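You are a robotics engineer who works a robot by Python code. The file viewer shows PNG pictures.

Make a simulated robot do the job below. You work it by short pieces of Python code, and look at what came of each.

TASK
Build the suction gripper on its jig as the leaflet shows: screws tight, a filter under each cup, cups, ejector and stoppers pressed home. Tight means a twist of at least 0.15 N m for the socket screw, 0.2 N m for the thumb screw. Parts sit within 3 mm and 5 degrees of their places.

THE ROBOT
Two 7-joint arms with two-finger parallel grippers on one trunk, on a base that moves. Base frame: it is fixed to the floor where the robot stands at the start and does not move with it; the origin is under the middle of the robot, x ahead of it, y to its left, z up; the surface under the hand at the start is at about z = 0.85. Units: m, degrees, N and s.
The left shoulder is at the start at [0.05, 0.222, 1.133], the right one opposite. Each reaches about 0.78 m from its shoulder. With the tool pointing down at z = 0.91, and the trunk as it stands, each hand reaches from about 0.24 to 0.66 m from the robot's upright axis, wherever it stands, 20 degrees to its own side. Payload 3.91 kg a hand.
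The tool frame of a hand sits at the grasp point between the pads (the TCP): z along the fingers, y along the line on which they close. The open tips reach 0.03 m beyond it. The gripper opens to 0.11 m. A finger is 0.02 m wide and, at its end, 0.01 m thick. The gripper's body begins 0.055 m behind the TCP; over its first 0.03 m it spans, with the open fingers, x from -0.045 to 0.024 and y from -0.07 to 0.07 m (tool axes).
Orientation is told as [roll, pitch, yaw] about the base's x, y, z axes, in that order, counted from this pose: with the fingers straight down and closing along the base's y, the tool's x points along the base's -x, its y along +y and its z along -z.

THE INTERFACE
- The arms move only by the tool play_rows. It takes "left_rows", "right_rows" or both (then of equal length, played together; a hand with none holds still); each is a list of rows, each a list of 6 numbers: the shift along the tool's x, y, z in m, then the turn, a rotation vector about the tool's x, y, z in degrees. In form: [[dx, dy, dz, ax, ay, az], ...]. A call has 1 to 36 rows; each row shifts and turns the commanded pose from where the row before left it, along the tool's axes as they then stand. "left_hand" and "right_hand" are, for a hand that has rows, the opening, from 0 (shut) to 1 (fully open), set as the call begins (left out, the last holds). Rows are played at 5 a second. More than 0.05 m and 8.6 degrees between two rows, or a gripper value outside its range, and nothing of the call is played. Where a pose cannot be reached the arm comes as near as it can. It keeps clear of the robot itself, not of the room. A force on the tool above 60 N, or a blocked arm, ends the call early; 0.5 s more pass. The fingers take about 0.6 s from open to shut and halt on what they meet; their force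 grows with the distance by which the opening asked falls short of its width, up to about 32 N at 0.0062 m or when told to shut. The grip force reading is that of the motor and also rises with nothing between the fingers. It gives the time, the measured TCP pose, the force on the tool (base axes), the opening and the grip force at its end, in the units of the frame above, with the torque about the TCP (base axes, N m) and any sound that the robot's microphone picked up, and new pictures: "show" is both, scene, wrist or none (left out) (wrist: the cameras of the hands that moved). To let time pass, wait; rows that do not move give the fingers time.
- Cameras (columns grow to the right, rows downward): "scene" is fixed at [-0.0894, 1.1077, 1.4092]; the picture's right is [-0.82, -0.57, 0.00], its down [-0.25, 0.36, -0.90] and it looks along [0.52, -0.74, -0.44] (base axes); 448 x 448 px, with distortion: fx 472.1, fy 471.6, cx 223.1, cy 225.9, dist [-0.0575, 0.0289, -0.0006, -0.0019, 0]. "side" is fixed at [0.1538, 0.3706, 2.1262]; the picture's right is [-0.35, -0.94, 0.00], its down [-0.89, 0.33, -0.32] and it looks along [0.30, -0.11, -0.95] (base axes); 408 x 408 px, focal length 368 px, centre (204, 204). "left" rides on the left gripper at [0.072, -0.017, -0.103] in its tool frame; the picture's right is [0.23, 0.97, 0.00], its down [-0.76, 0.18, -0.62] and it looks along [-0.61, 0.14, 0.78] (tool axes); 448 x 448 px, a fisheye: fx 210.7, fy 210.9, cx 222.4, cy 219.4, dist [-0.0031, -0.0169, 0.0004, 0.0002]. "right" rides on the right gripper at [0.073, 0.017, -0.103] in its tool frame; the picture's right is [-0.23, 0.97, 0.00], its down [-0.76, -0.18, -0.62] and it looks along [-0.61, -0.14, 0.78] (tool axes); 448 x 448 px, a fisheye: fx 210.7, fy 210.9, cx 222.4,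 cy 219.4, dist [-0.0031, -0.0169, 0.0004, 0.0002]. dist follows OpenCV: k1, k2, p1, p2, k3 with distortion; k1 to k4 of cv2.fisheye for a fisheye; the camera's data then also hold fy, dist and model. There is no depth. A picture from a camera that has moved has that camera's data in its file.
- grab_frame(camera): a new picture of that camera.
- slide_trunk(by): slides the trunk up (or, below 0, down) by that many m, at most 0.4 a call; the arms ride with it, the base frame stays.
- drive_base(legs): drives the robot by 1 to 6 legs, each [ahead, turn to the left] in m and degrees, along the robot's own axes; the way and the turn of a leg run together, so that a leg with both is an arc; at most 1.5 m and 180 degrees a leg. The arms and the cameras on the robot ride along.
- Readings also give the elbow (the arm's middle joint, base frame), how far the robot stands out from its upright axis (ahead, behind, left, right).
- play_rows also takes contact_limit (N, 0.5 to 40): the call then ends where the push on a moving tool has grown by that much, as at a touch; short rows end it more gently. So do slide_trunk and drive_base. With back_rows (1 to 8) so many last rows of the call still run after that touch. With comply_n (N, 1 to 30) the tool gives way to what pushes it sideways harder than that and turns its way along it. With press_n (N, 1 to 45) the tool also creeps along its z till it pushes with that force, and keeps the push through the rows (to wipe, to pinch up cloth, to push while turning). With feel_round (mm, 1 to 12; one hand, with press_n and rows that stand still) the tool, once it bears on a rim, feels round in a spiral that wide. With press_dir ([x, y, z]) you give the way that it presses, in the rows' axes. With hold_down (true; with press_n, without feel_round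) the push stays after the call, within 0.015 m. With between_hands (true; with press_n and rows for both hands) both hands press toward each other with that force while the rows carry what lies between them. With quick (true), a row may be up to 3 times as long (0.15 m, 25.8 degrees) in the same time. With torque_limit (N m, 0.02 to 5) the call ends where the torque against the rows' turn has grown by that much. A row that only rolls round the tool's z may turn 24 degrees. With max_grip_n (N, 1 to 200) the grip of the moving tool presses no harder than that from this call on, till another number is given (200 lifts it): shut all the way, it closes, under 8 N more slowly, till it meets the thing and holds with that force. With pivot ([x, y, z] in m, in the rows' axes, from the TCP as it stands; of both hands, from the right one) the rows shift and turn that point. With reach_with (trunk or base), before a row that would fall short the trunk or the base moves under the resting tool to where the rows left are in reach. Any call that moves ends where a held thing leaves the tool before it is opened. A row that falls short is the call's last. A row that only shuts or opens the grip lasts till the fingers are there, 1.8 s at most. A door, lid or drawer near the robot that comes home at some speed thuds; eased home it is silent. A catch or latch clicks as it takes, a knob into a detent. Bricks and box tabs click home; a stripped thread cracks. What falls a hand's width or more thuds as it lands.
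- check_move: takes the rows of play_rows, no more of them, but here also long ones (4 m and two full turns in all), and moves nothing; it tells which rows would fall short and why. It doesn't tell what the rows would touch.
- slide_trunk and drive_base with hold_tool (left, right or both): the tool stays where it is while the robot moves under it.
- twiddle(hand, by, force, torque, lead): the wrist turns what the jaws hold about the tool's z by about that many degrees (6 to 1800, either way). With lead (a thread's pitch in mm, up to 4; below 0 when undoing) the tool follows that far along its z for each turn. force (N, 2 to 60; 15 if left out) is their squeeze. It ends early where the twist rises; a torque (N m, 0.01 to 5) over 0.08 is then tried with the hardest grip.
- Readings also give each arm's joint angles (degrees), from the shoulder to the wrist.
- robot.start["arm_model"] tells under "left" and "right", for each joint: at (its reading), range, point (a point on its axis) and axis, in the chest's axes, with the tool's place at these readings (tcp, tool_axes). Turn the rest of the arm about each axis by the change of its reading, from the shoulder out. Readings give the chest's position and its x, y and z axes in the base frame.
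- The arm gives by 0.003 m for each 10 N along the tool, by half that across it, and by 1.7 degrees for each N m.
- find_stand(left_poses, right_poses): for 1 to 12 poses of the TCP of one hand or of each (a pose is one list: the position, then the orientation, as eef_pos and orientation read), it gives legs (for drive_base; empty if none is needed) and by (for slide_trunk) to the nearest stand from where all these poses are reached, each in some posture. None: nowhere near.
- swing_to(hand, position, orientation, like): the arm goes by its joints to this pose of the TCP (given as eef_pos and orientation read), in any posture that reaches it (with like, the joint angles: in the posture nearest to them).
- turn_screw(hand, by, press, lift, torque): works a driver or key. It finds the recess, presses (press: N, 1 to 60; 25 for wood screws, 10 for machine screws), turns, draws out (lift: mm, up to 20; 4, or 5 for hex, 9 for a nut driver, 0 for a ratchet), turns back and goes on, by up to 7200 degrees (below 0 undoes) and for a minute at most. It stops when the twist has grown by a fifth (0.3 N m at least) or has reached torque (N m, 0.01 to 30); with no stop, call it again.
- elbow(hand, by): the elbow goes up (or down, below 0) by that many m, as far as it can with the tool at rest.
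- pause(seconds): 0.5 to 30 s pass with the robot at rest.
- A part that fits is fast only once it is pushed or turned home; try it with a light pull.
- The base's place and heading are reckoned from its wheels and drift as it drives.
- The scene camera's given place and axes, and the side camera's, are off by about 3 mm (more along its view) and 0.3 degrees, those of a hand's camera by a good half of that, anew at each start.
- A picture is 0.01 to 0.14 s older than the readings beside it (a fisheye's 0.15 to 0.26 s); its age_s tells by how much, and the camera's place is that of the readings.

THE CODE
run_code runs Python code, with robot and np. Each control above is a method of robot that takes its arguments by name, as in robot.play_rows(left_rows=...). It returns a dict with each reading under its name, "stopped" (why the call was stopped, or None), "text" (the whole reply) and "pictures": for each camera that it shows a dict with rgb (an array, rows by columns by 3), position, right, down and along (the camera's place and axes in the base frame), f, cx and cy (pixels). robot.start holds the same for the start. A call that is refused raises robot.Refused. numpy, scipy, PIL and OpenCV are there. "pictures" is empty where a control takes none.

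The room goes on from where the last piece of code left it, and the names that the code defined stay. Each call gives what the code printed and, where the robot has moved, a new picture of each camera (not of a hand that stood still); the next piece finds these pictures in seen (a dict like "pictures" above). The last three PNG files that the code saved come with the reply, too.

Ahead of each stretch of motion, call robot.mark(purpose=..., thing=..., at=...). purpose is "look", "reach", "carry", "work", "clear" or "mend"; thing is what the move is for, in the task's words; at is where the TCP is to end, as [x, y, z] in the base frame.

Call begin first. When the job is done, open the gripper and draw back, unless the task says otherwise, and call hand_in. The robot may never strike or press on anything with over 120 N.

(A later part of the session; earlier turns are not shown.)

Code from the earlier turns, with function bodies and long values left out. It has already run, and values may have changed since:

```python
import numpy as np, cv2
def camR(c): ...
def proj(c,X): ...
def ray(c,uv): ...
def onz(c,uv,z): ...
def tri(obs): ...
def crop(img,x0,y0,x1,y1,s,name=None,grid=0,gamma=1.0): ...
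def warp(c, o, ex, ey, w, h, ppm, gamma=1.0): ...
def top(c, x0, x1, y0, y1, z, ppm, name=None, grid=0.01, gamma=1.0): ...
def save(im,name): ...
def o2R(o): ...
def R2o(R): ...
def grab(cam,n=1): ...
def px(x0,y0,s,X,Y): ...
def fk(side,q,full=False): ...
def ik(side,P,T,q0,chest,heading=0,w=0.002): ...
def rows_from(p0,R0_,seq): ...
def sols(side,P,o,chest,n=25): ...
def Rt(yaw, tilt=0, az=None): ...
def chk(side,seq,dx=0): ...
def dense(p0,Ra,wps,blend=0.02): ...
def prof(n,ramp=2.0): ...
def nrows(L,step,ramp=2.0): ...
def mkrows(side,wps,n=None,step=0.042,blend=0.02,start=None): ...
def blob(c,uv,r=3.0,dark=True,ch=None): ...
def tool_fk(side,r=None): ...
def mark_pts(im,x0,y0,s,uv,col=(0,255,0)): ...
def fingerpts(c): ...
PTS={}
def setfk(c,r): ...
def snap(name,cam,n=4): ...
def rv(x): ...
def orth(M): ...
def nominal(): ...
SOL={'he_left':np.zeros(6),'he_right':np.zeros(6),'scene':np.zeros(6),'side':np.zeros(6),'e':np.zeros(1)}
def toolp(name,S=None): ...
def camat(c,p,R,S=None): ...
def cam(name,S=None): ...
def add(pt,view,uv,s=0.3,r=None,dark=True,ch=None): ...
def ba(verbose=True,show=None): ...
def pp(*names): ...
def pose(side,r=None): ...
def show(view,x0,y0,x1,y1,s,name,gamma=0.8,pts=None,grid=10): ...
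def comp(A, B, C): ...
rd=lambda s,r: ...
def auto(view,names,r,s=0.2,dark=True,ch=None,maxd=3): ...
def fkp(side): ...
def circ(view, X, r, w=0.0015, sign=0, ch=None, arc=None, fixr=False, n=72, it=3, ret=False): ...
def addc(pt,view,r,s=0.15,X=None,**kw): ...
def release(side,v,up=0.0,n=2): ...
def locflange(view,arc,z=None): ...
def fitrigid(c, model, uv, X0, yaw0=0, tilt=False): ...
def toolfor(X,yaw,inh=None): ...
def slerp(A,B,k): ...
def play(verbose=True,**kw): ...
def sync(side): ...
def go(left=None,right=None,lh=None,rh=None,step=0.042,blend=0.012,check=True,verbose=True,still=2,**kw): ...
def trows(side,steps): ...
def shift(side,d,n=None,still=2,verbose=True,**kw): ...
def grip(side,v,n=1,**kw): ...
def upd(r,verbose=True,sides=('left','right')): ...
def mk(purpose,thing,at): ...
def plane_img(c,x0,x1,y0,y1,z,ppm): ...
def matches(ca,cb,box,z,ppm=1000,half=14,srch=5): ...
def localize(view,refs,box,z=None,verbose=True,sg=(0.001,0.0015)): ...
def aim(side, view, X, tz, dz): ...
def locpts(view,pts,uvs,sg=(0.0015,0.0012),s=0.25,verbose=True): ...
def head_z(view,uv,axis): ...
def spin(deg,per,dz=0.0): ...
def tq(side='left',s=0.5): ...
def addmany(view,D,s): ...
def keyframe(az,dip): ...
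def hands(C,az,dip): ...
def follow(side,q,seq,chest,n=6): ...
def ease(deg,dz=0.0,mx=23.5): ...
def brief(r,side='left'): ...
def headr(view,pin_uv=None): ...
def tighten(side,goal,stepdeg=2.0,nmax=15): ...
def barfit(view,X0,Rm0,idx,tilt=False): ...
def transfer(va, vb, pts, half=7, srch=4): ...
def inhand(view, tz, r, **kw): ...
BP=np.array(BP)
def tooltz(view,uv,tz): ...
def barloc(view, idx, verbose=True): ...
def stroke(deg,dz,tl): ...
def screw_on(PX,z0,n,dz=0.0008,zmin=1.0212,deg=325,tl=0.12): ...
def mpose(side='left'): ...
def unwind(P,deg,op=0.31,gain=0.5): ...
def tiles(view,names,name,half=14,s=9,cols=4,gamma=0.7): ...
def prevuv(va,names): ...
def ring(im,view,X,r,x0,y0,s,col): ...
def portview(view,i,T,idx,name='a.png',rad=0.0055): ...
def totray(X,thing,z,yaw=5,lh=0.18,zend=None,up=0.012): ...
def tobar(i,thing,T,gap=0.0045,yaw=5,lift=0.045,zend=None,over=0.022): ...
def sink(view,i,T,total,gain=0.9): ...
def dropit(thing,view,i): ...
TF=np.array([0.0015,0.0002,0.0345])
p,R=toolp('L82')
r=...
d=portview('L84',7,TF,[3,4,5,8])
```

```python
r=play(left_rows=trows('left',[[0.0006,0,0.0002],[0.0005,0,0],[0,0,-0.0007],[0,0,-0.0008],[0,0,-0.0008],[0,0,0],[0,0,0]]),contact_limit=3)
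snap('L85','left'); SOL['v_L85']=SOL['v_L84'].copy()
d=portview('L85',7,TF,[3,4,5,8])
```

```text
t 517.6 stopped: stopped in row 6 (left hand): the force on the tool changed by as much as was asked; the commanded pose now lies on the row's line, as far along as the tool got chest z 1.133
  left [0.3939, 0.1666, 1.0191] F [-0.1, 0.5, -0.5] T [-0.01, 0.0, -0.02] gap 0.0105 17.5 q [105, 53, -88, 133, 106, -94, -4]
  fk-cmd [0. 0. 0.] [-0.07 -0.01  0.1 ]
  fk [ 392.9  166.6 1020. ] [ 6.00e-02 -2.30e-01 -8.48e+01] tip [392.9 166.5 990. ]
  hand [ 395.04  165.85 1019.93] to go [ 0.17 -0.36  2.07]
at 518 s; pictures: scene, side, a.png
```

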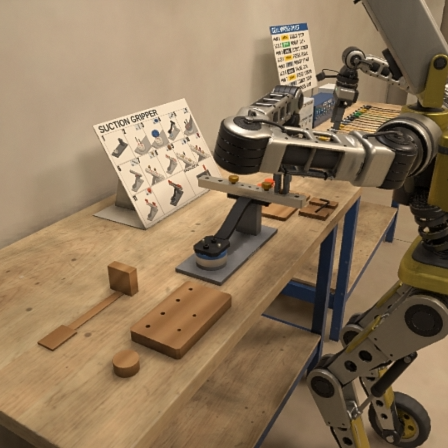

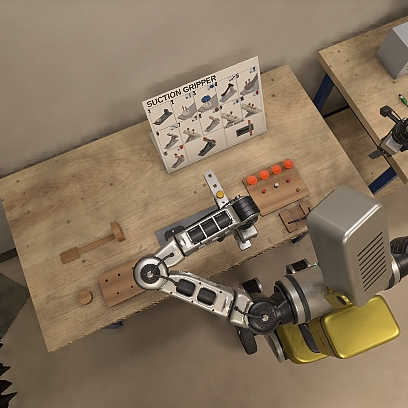

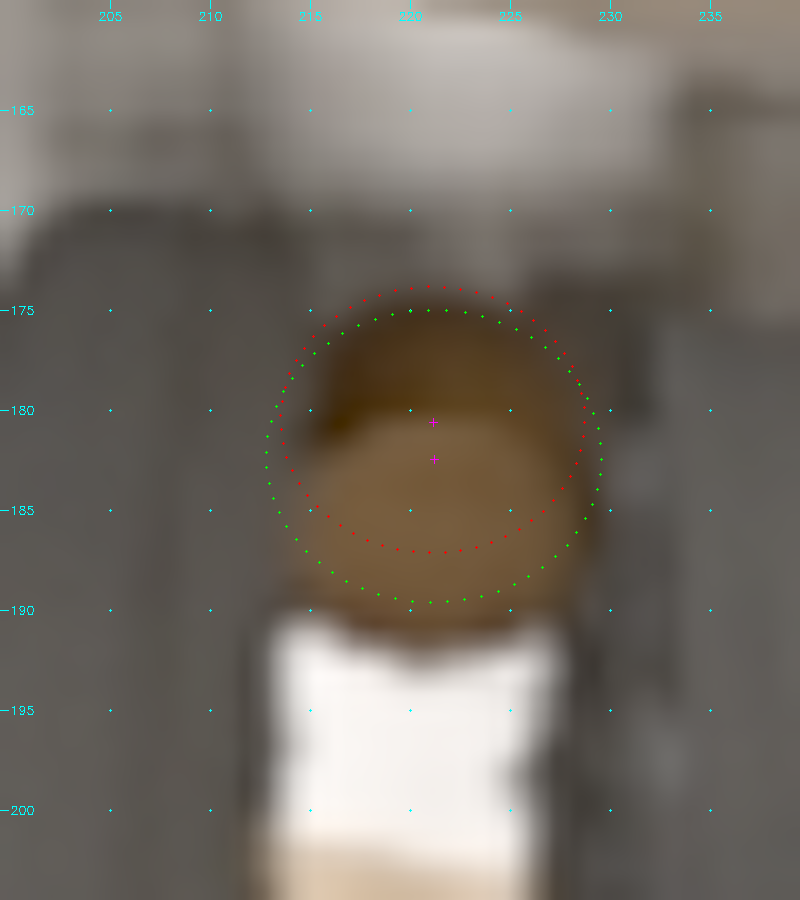

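```python
r=play(left_rows=trows('left',[[0.0001,-0.0006,0.0002],[0.0001,-0.0005,0],[0,0,-0.0007],[0,0,-0.0008],[0,0,-0.0008],[0,0,0],[0,0,0]]),contact_limit=3)
snap('L86','left'); SOL['v_L86']=SOL['v_L85'].copy()
TF=np.array([0.0025,0.0002,0.0326])
d=portview('L86',7,TF,[3,4,5,8])
```

```text
t 519.2 stopped: None chest z 1.1331
  left [0.3954, 0.166, 1.0162] F [0.1, -1.2, 0.3] T [0.04, 0.03, 0.0] gap 0.0105 17.8 q [105, 52, -88, 133, 106, -93, -4]
  fk-cmd [ 0.5 -0.   0. ] [-0.1  -0.08  0.04]
  fk [ 393.6  165.5 1017.9] [  0.13  -0.29 -84.83] tip [393.7 165.4 987.9]
  hand [ 395.52  164.86 1017.94] to go [-0.27 -0.35  2.17]
at 519 s; pictures: scene, side, a.png
```

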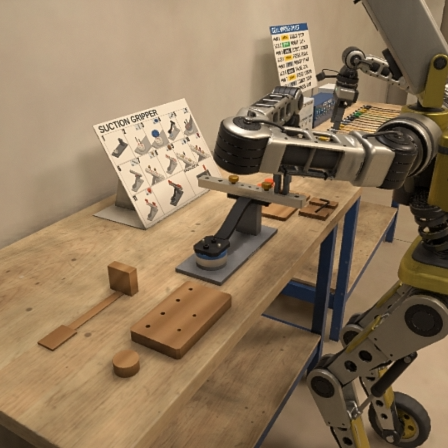

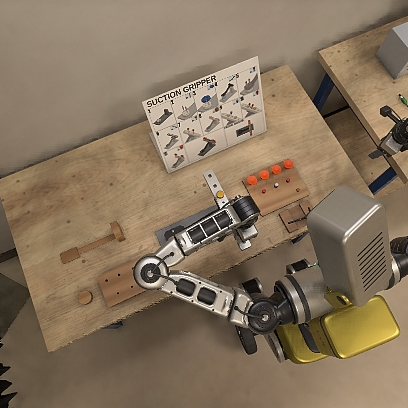

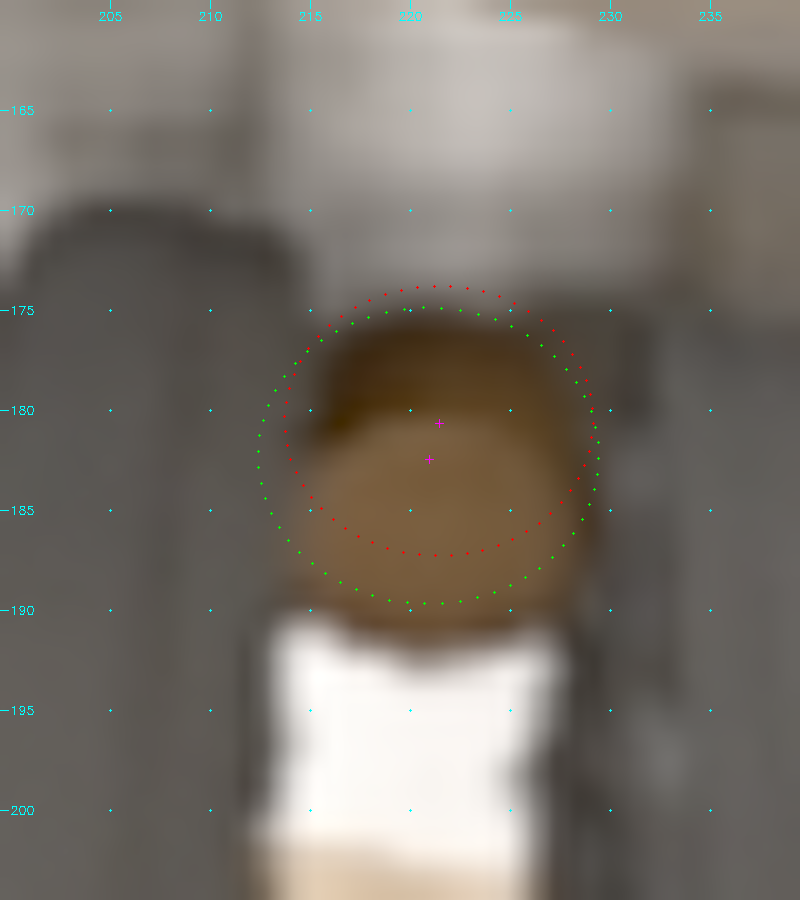

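```python
ok=dropit('third filter','L87',7)
if ok:
    r=totray(PTS['f4']-[0.0,0,0],'fourth filter',0.910,yaw=-85,zend=0.896,up=0.02); print(r['left_elbow'])
    snap('L88','left'); tiles('L88',['f4','st1','st2','ej','c3','c4'],'a.png',cols=3,s=11)
```

```text
t 520.6 None [ 392.1  165.2 1031.9] [  0.1  -0.3 -84.9] F [-0.6, 0.1, 0.5] Tz -0.01 gap 0.0193 q7 -3.5
  port colour [47. 31. 16.]
t 523.5 stopped: None chest z 1.1306
  left [0.491, -0.1197, 0.9081] F [0.2, -0.1, 0.0] T [0.01, 0.01, -0.01] gap 0.0193 0.1 q [93, -8, -100, 75, 95, -81, -2]
  fk-cmd [ 2.8 -0.9 -2. ] [-0.06  0.1   0.09]
  fk [ 490.7 -119.6  908. ] [-1.100e-01 -5.000e-02 -8.491e+01] tip [ 490.7 -119.7  878. ]
[0.4318, 0.1601, 1.1432]
at 524 s; pictures: scene, left, side, b.png, a.png
```

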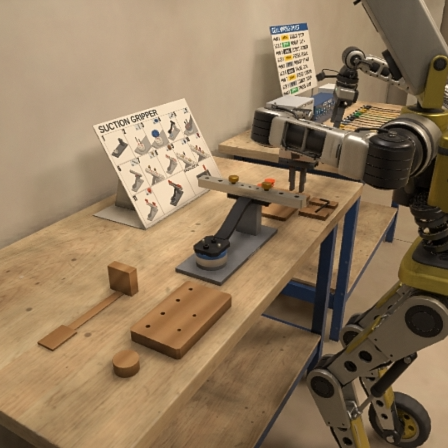

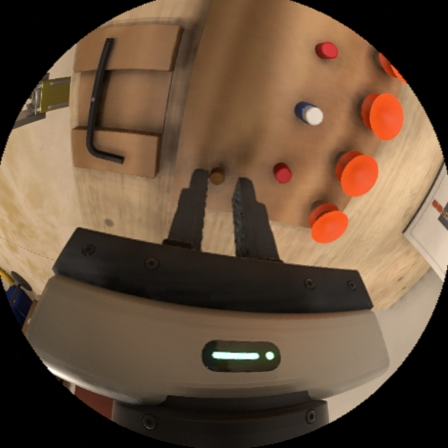

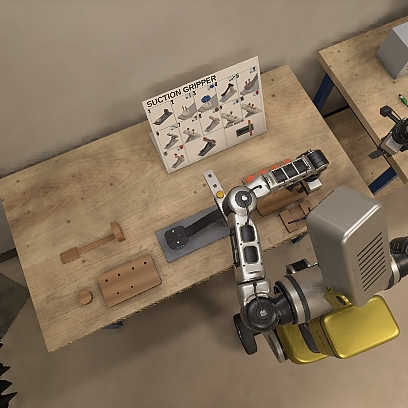

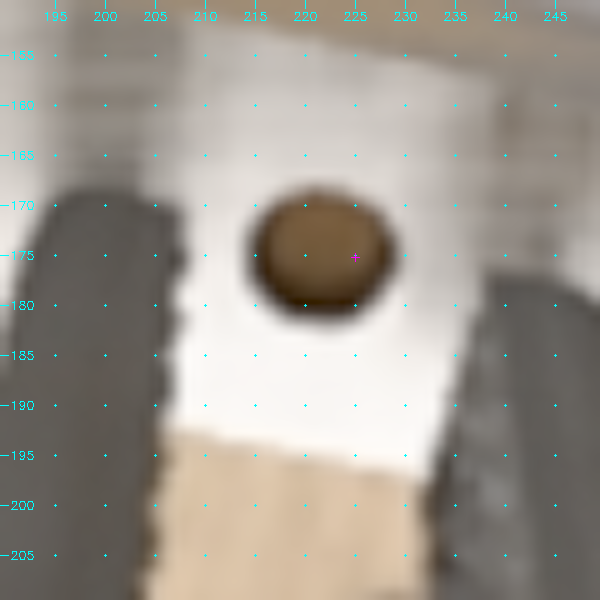

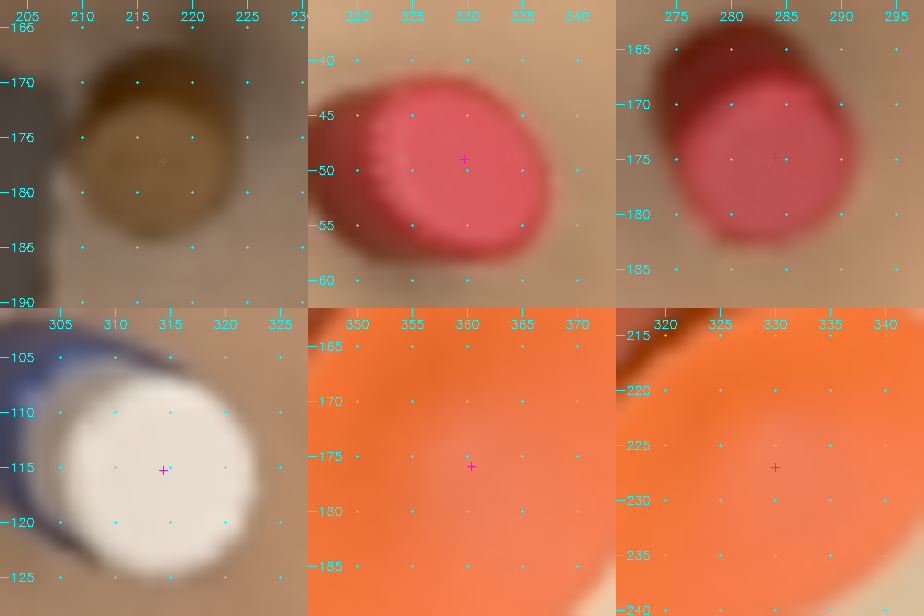

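```python
for n,uv in zip(['f4','st1','st2','ej'],[(216.5,177.9),(329.2,50.0),(283.3,175.1),(314.0,115.8)]): add(n,'L88',uv,0.3)
ba(verbose=False); pp('f4','st','ej','c1','c2','c3','c4')
p,R=toolp('L88'); F=onz(cam('L88'),(216.5,177.9),0.8700)[0]
d=aim('left','L88',F,0.03,0.8957-p[2]); print(p*1000,d*1000)
r=shift('left',[d[0]*0.8,d[1]*0.8,d[2]],n=4,still=1,contact_limit=3)
r=grip('left',0.0,2,max_grip_n=20)
snap('L89','left')
show('L89',185,150,255,220,12,'a.png',0.6,pts=['f4'],grid=5)
SOL['v_L89']=SOL['v_L88'].copy(); names=['st1','st2','ej']
T=transfer('L88','L89',prevuv('L88',names),half=8); print(T.round(2))
p,R=locpts('L89',names,T[:,:2]); print(p*1000, R.T@(F-p)*1000)
```

```text
f4 [ 487.9 -119.   868.5]
st1 [5.248e+02 4.000e-01 8.722e+02]
st2 [533.  -98.9 872.2]
ej [528.8 -49.2 882.5]
c1 [572.3  29.3 890.3]
c2 [576.6 -20.4 890.3]
c3 [580.6 -70.1 890.3]
c4 [ 584.6 -119.5  890.3]
[ 490.89757943 -119.17557932  908.01634764] [ -3.33017917   0.85098582 -12.31634764]
t 524.7 stopped: None chest z 1.1306
  left [0.4883, -0.117, 0.8972] F [1.8, 0.1, 0.9] T [-0.01, 0.03, -0.01] gap 0.0193 0.0 q [92, -8, -100, 76, 94, -80, -2]
  fk-cmd [ 1.8 -0.4  1.8] [-0.1  -0.03  0.14]
  fk [ 488.8 -119.   898.2] [-1.000e-02 -1.200e-01 -8.484e+01] tip [ 488.8 -119.1  868.2]
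t 526.0 stopped: None chest z 1.1306
  left [0.4882, -0.117, 0.897] F [-0.1, -0.3, -0.2] T [-0.02, -0.02, -0.01] gap 0.0105 17.3 q [92, -8, -100, 76, 94, -80, -2]
  fk-cmd [ 0.7 -0.2  0.7] [-0.07 -0.02 -0.01]
  fk [ 488.8 -119.   898.2] [-1.000e-02 -1.200e-01 -8.494e+01] tip [ 488.8 -119.1  868.2]
[[340.09  50.78   0.99]
 [289.83 183.21   0.95]
 [323.99 121.23   0.97]]
   L89 d [-0.24 -0.2  -0.99 -0.01  0.    0.02] res px [-0.1 -0.   0.1 -0.   0.   0.1]
[ 488.51482284 -119.23887467  897.2513916 ] [ 1.02806256 -0.90895913 27.2495234 ]
at 526 s; pictures: scene, left, side, a.png
```

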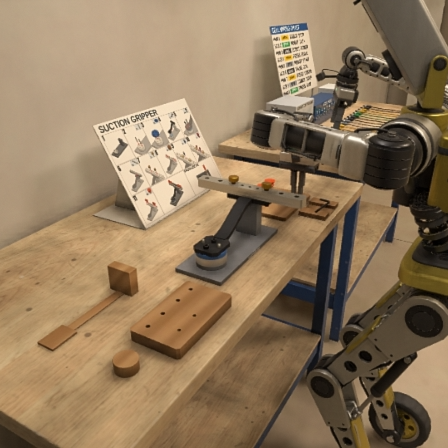

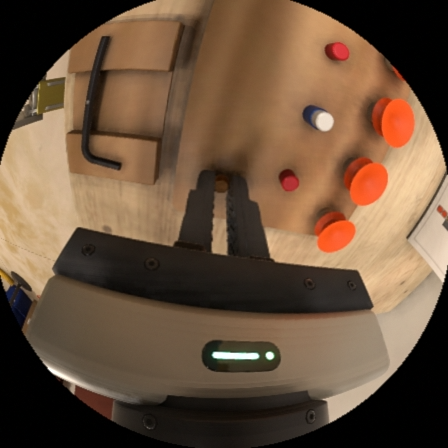

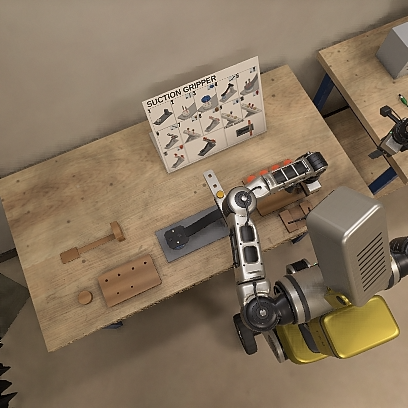

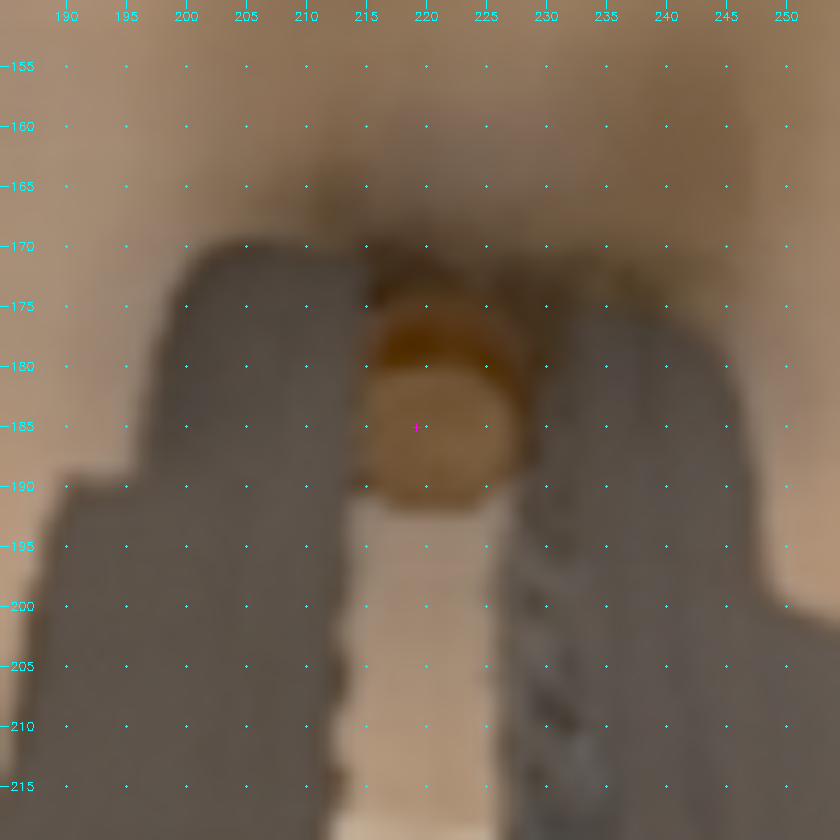

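```python
r=play(False,left_rows=trows('left',[[0,0,0],[0,0,-0.0016],[0,0,0]]),left_hand=0.135)
r=grip('left',0.0,2,max_grip_n=20)
snap('L90','left')
show('L90',185,150,255,220,12,'a.png',0.6,pts=['f4'],grid=5)
SOL['v_L90']=SOL['v_L89'].copy()
T=transfer('L88','L90',prevuv('L88',names),half=8); print(T.round(2))
p,R=locpts('L90',names,T[:,:2]); print(p*1000, R.T@(F-p)*1000); PG=p.copy()
```

```text
t 528.6 stopped: None chest z 1.1306
  left [0.4897, -0.1187, 0.8948] F [-0.5, -0.1, -0.4] T [0.03, -0.03, -0.01] gap 0.0105 17.6 q [92, -8, -100, 76, 94, -80, -2]
  fk-cmd [ 0.4  0.1 -0.1] [-0.02 -0.06  0.05]
  fk [ 489.4 -118.7  896.1] [ 5.000e-02 -1.000e-01 -8.487e+01] tip [ 489.4 -118.8  866.1]
[[341.86  50.65   0.99]
 [291.04 184.94   0.92]
 [325.93 122.16   0.98]]
   L90 d [-0.94 -0.63 -1.25  0.01  0.   -0.02] res px [ 0.1 -0.  -0.1 -0.1 -0.   0.1]
[ 488.43093079 -119.34287019  894.82705952] [ 1.10612652 -0.84525732 24.82459604]
at 529 s; pictures: scene, side, a.png
```

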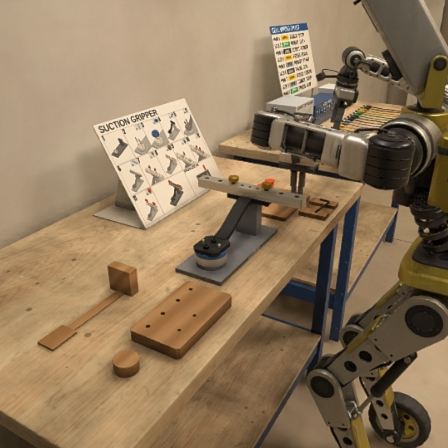

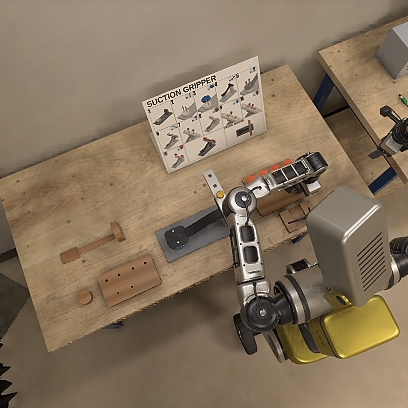

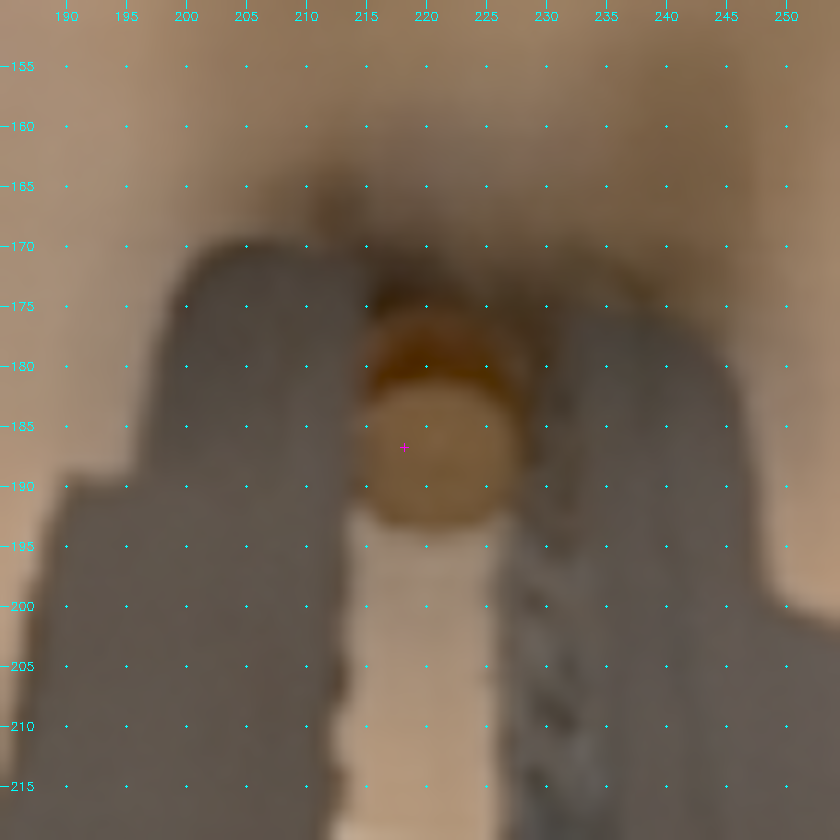

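```python
TF=np.array([0.0013,0.0002,0.0329])
r=tobar(8,'fourth filter',TF,yaw=-85,gap=0.004)
snap('L91','left')
d=portview('L91',8,TF,[3,4,5,7]); d=portview('L91',8,TF,[3,4,5,7])
print(r['left_elbow'])
```

```text
t 531.6 stopped: None chest z 1.1346
  left [0.3521, 0.1616, 1.0247] F [-0.4, -0.5, -0.4] T [0.03, -0.01, 0.0] gap 0.0105 17.9 q [106, 53, -85, 141, 110, -94, 4]
  fk-cmd [-2.4 -2.1  1. ] [ 0.12 -0.2   0.09]
  fk [ 352.9  160.1 1025.4] [  0.21   0.1  -84.91] tip [353.  160.1 995.4]
  hand [ 354.04  161.21 1025.29] to go [ 1.22  0.88 -4.89]
  hand [ 353.93  161.53 1025.49] to go [ 1.32  0.56 -5.09]
[0.3295, 0.4464, 1.19]
at 532 s; pictures: scene, left, side, a.png
```

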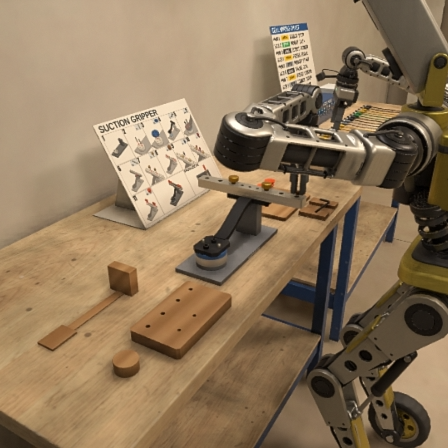

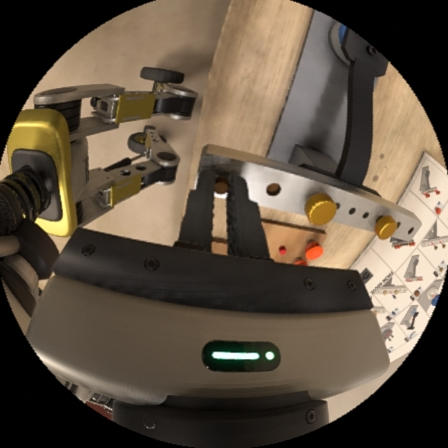

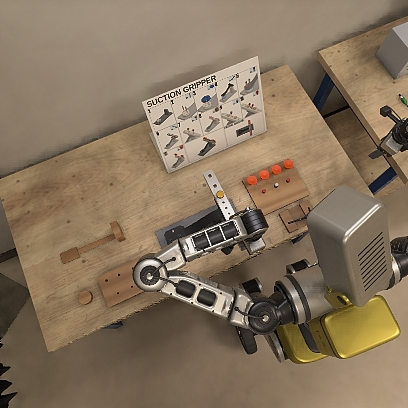

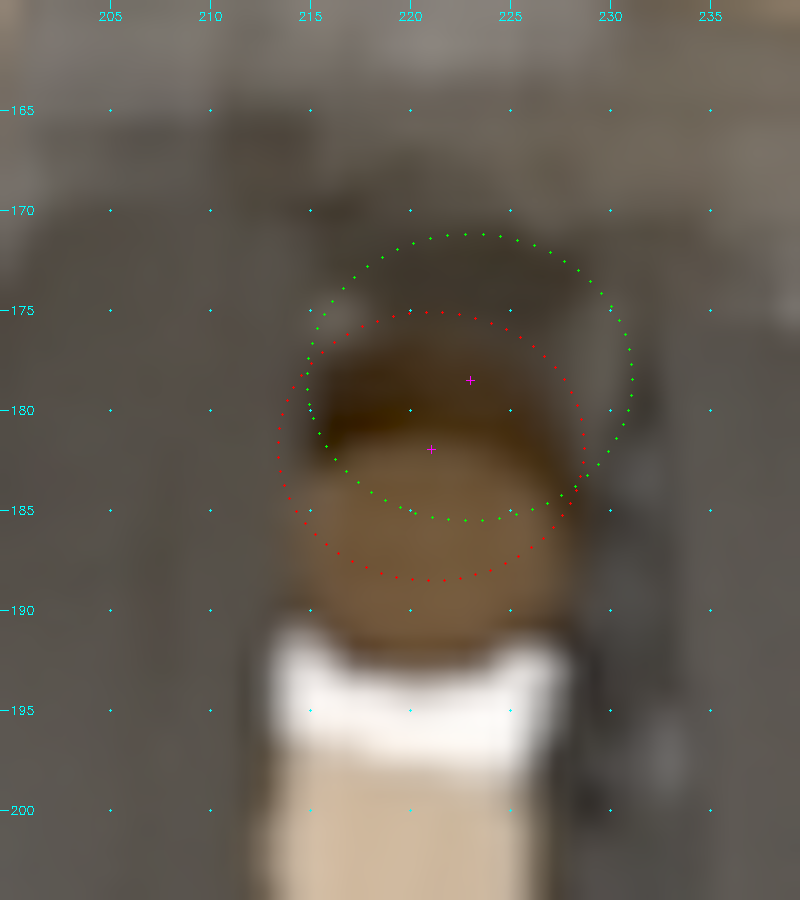

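```python
r=shift('left',[0.0013,0.0006,-0.0034],n=3,still=2,contact_limit=3)
snap('L92','left'); SOL['v_L92']=SOL['v_L91'].copy()
barloc('L92',[3,4,5,7]); d=portview('L92',8,TF,[3,4,5,7])
```

```text
t 533.1 stopped: None chest z 1.1346
  left [0.3538, 0.1617, 1.0209] F [-0.1, -0.5, 0.4] T [0.02, 0.02, 0.01] gap 0.0105 17.5 q [106, 53, -85, 141, 109, -93, 4]
  fk-cmd [-0.8 -0.5 -0.5] [ 0.13 -0.04  0.1 ]
  fk [ 354.4  161.  1021.1] [  0.11   0.16 -84.87] tip [354.5 161.1 991.1]
   hole 3 [-0.07  0.5   0.  ] r 3.75 e 0.11
   hole 4 [0.01 0.7  0.  ] r 3.82 e 0.10
   hole 5 [0.13 0.78 0.  ] r 3.65 e 0.08
   hole 7 [-0.04  0.73  0.  ] r 5.86 e 0.08
   L92 d [0.98 0.77 0.08 0.   0.   0.02] res px [ 0.2 -0.1 -0.  -0.  -0.1  0.   0.   0.1]
  hand [ 355.4   161.8  1021.18] to go [-0.09  0.26 -0.78]
at 533 s; pictures: scene, left, side, a.png
```

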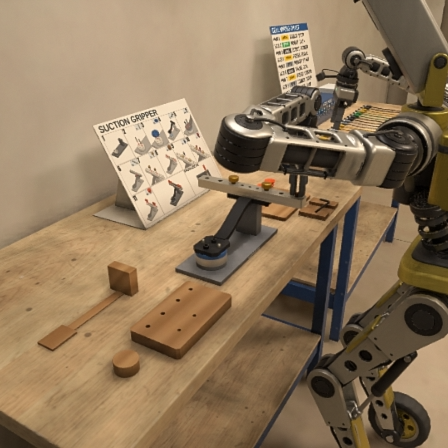

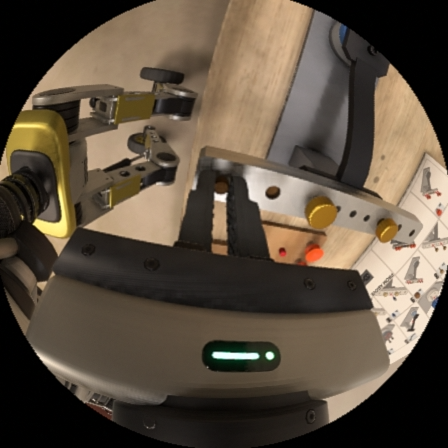

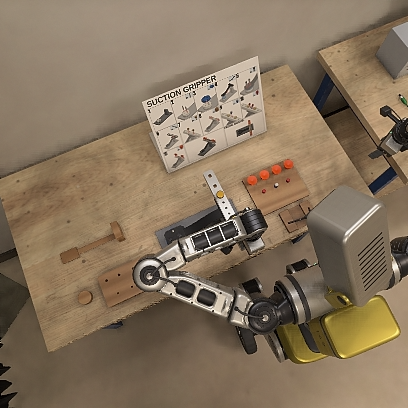

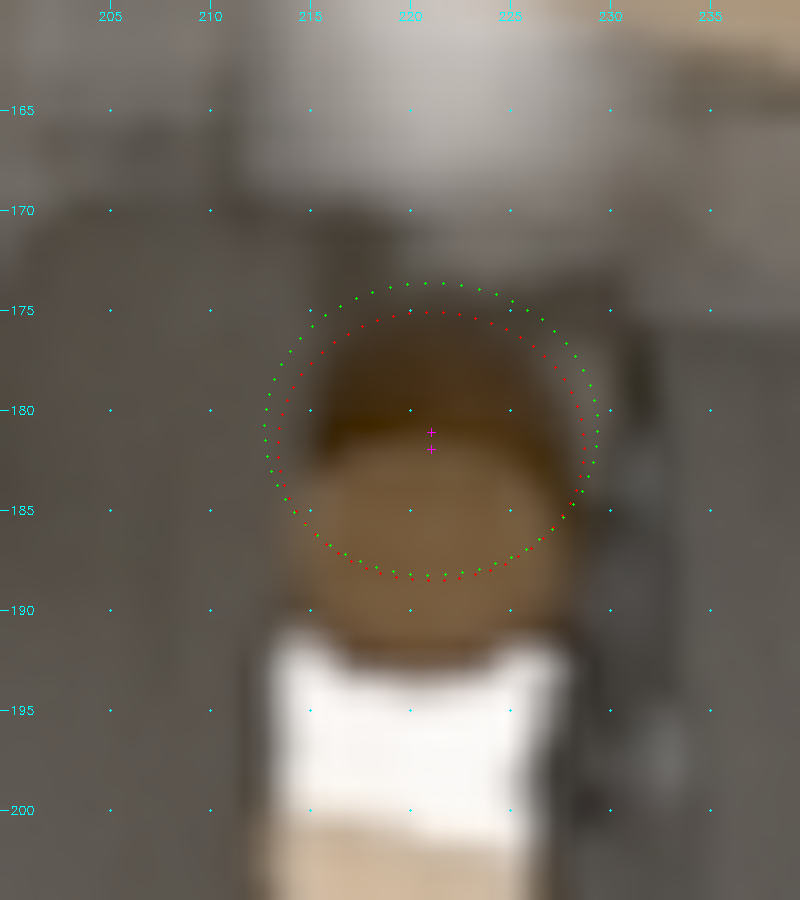

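```python
r=play(left_rows=trows('left',[[0,0.0002,-0.001],[0,0,-0.001],[0,0,-0.001],[0,0,0],[0,0,0]]),contact_limit=3)
snap('L93','left'); SOL['v_L93']=SOL['v_L92'].copy()
d=portview('L93',8,TF,[3,4,5,7])
```

```text
t 534.3 stopped: None chest z 1.1346
  left [0.3542, 0.1639, 1.0172] F [0.1, 0.0, 0.2] T [-0.02, 0.02, 0.0] gap 0.0105 18.0 q [105, 53, -86, 141, 108, -93, 4]
  fk-cmd [0.2 0.4 0. ] [ 0.06 -0.1  -0.05]
  fk [ 354.9  161.9 1018.3] [  0.18   0.12 -84.99] tip [355.  161.9 988.3]
  hand [ 355.61  163.11 1018.91] to go [-0.34 -1.03  1.49]
at 534 s; pictures: scene, side, a.png
```

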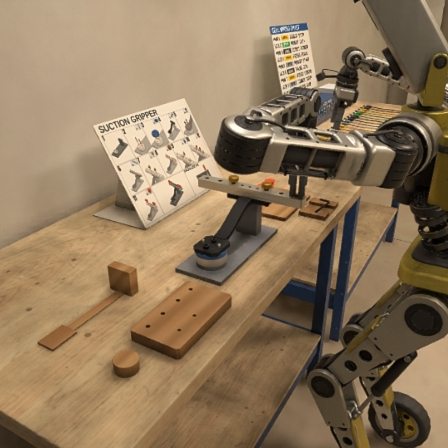

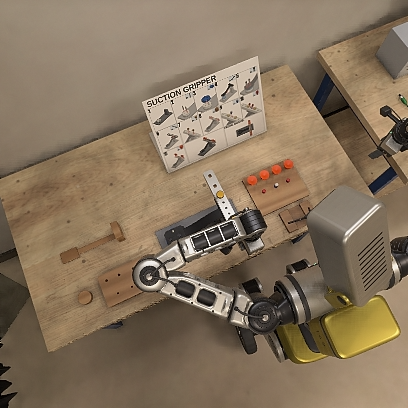

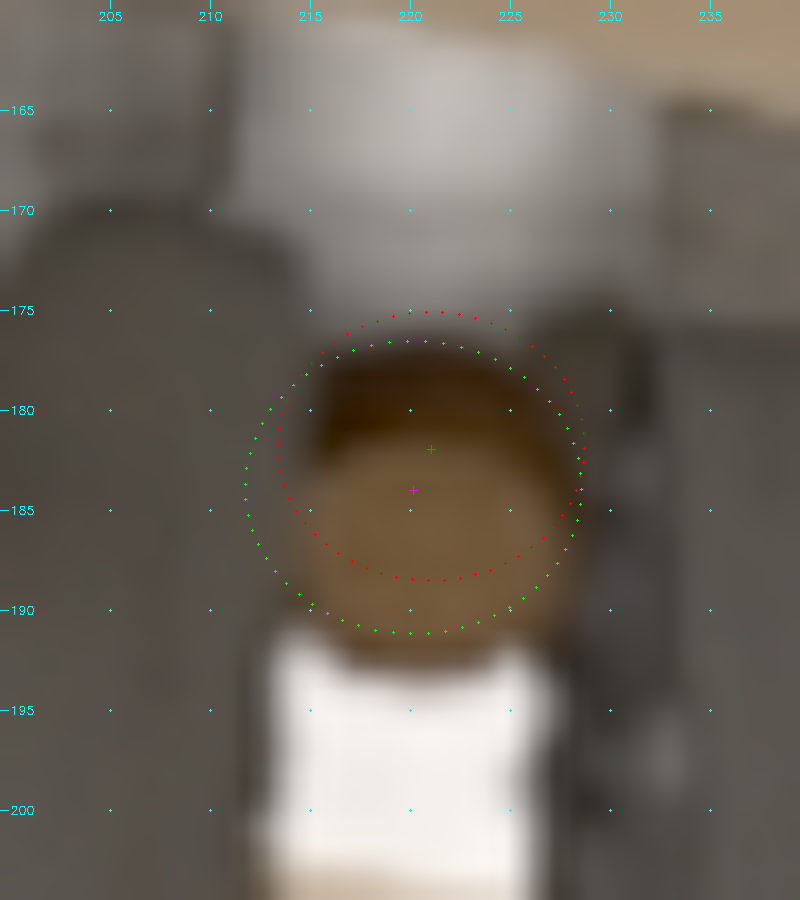

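```python
ok=dropit('fourth filter','L94',8)
if ok:
    r=totray(PTS['ej']-[0.001,0,0],'ejector',0.925,yaw=5,zend=0.898,up=0.02,lh=0.22); print(r['left_elbow'])
    snap('L95','left'); tiles('L95',['st1','st2','ej','c1','c2','c3'],'a.png',cols=3,s=8,half=20)
```

```text
t 535.7 None [ 354.7  161.7 1032.2] [  0.1   0.  -84.9] F [0.4, 1.2, 0.0] Tz 0.01 gap 0.0196 q7 3.5
  port colour [62. 41. 23.]
t 539.6 stopped: None chest z 1.1318
  left [0.5285, -0.0475, 0.9221] F [-0.5, -0.7, -0.2] T [-0.02, 0.02, -0.02] gap 0.0243 0.1 q [98, 3, -104, 81, 101, -78, 80]
  fk-cmd [ 1.3  2.1 -2.8] [0.04 0.19 0.13]
  fk [529.1 -47.1 922.2] [0.06 0.19 5.13] tip [529.  -47.1 892.2]
[0.4383, 0.2204, 1.1733]
at 540 s; pictures: scene, left, side, b.png, a.png
```

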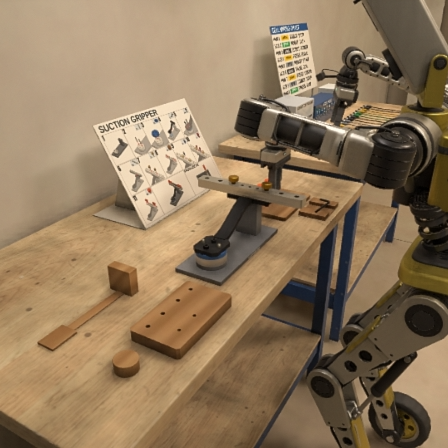

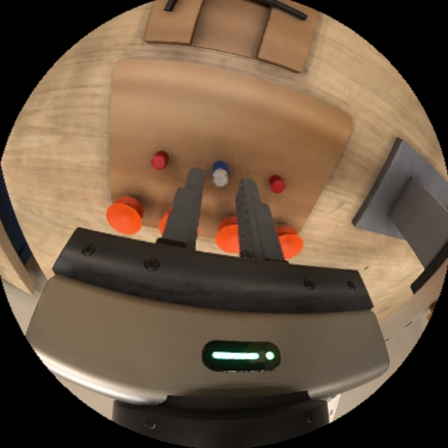

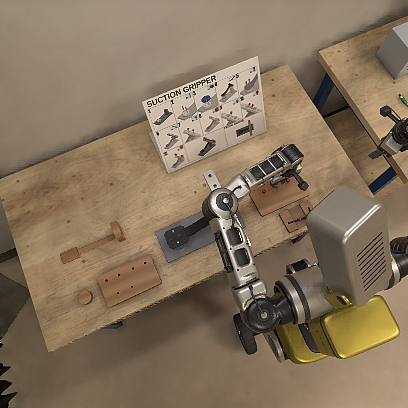

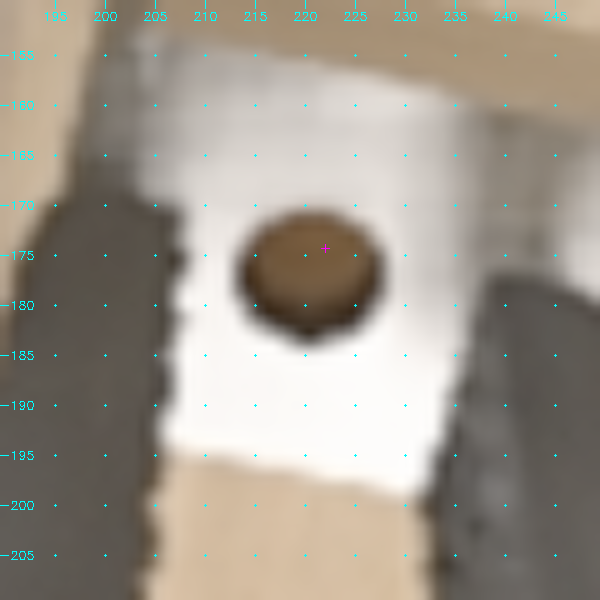

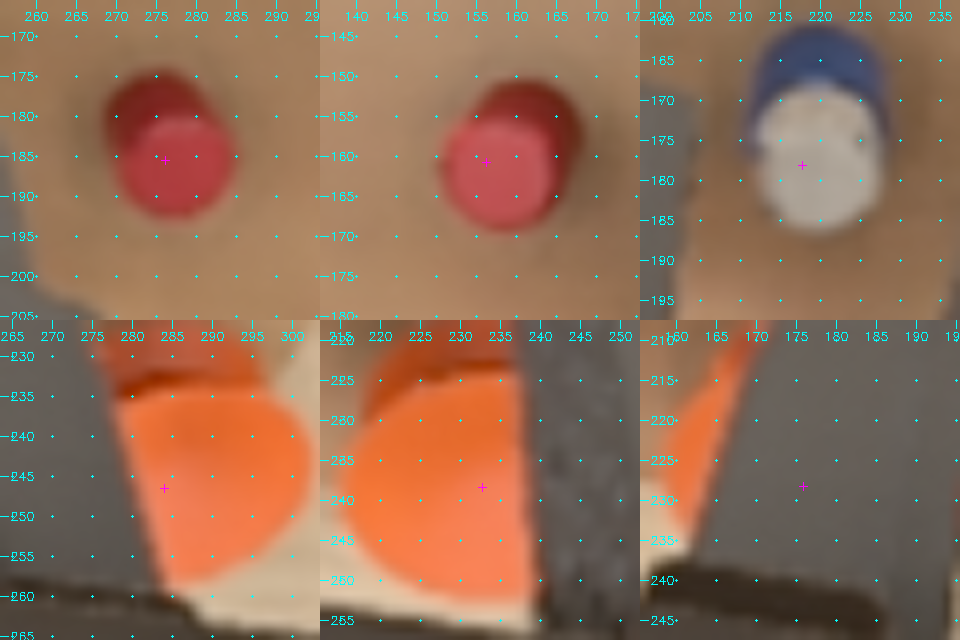

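```python
p,R=locpts('L95',['st1','st2','ej'],[(277.9,186.6),(157.7,162.3),(219.9,179.8)])
d=aim('left','L95',PTS['ej'],0.025,0.8965-p[2]); print(p*1000,d*1000)
r=shift('left',[d[0]*0.8,d[1]*0.8,d[2]],n=5,still=1,contact_limit=4)
r=grip('left',0.0,1,max_grip_n=200)
snap('L96','left')
show('L96',185,150,255,220,12,'a.png',0.6,pts=['ej'],grid=5)
SOL['v_L96']=SOL['v_L95'].copy(); names=['st1','st2']
T=transfer('L95','L96',prevuv('L95',names),half=8); print(T.round(2))
p,R=locpts('L96',names,T[:,:2]); print(p*1000, R.T@(PTS['ej']-p)*1000); PG=p.copy()
```

```text
L95 d [-0.33 -1.65 -1.04  0.02  0.   -0.02] res px [ 0.   0.4  0.1 -0.1 -0.2 -0.1]
[528.77044898 -48.76123073 921.21337073] [  0.14834028  -0.45876651 -24.71337073]
t 541.4 stopped: None chest z 1.1293
  left [0.5281, -0.0491, 0.9007] F [-0.1, -0.1, -0.3] T [0.01, 0.0, -0.02] gap 0.0243 0.0 q [97, 2, -107, 80, 100, -75, 80]
  fk-cmd [-1.5 -0.2  0.4] [-0.01  0.09 -0.02]
  fk [527.3 -48.5 899.1] [0.01 0.14 5.02] tip [527.2 -48.5 869.1]
t 542.0 stopped: None chest z 1.1294
  left [0.528, -0.0492, 0.9007] F [-0.5, 0.3, 0.1] T [-0.01, 0.0, 0.02] gap 0.0121 31.8 q [97, 2, -107, 80, 100, -75, 80]
  fk-cmd [-0.1 -0.   0.9] [-0.02  0.05  0.07]
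  fk [527.7 -48.5 899.8] [-0.    0.14  5.1 ] tip [527.6 -48.5 869.8]
[[284.57 202.65   0.97]
 [150.45 175.35   0.94]]
   L96 d [ 0.53 -0.74 -0.57 -0.01 -0.    0.02] res px [ 0.  -0.2 -0.   0.2]
[528.23282964 -49.21982257 899.18937553] [-0.64040234 -0.02401359 16.729141  ]
at 542 s; pictures: scene, left, side, a.png
```

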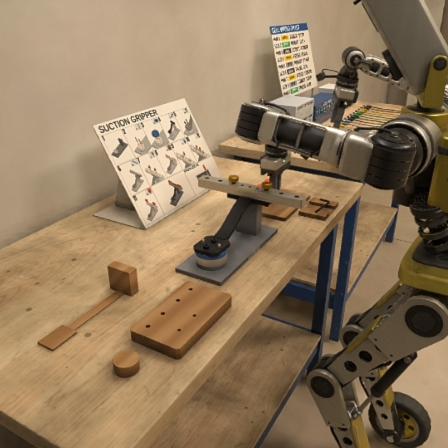

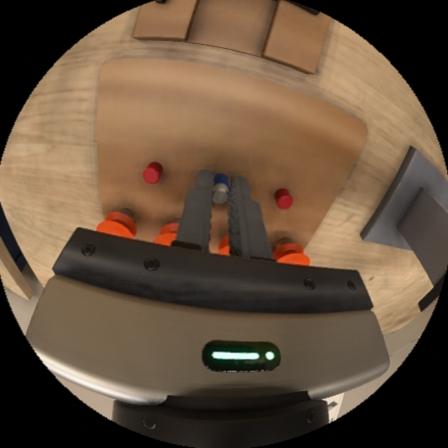

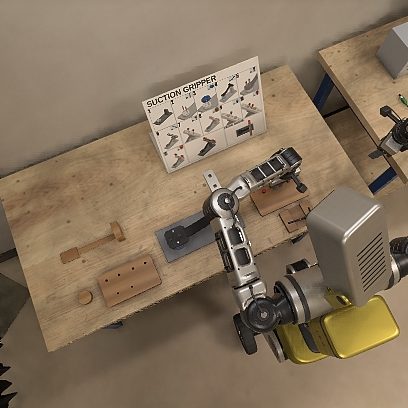

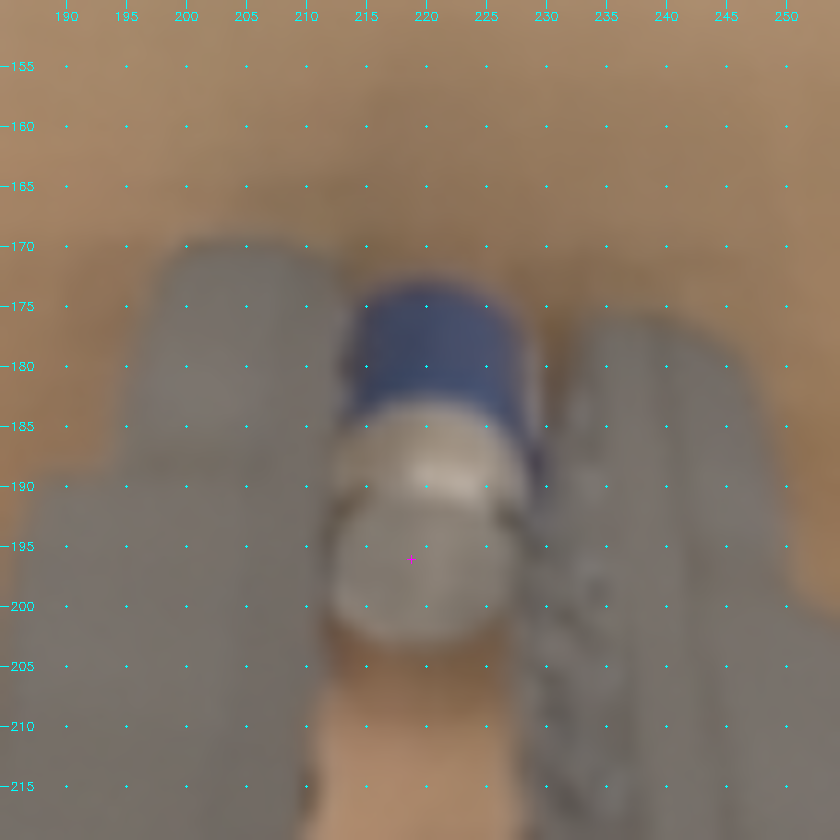

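```python
TE=np.array([-0.0004,0.0001,0.049])
r=tobar(4,'ejector',TE,yaw=5,gap=0.005,lift=0.05,zend=1.025)
snap('L97','left')
d=portview('L97',4,TE,[5,7,8],rad=0.0037); d=portview('L97',4,TE,[5,7,8],rad=0.0037)
snap('scene10','scene'); u=proj(cam('scene10'),BP[4])[0].astype(int); p,R=toolp('L97')
show('scene10',u[0]-30,u[1]-35,u[0]+30,u[1]+15,14,'b.png',pts=[p+R[:,2]*t+[0.012,0,0] for t in (0.03,0.04,0.05)])
```

```text
t 544.7 stopped: None chest z 1.1314
  left [0.4814, 0.1751, 1.0418] F [0.3, 0.8, -0.7] T [0.02, 0.01, -0.02] gap 0.0121 32.4 q [113, 47, -98, 113, 108, -92, 70]
  fk-cmd [ 2.9  1.4 -0.6] [-0.    0.21  0.09]
  fk [ 482.3  175.3 1040.9] [0.02 0.21 5.09] tip [ 482.2  175.3 1010.9]
  hand [ 482.4   175.43 1042.96] to go [-2.81 -1.52 -6.46]
  hand [ 482.4   175.43 1042.96] to go [-2.81 -1.52 -6.45]
at 545 s; pictures: scene, left, side, a.png, b.png
```

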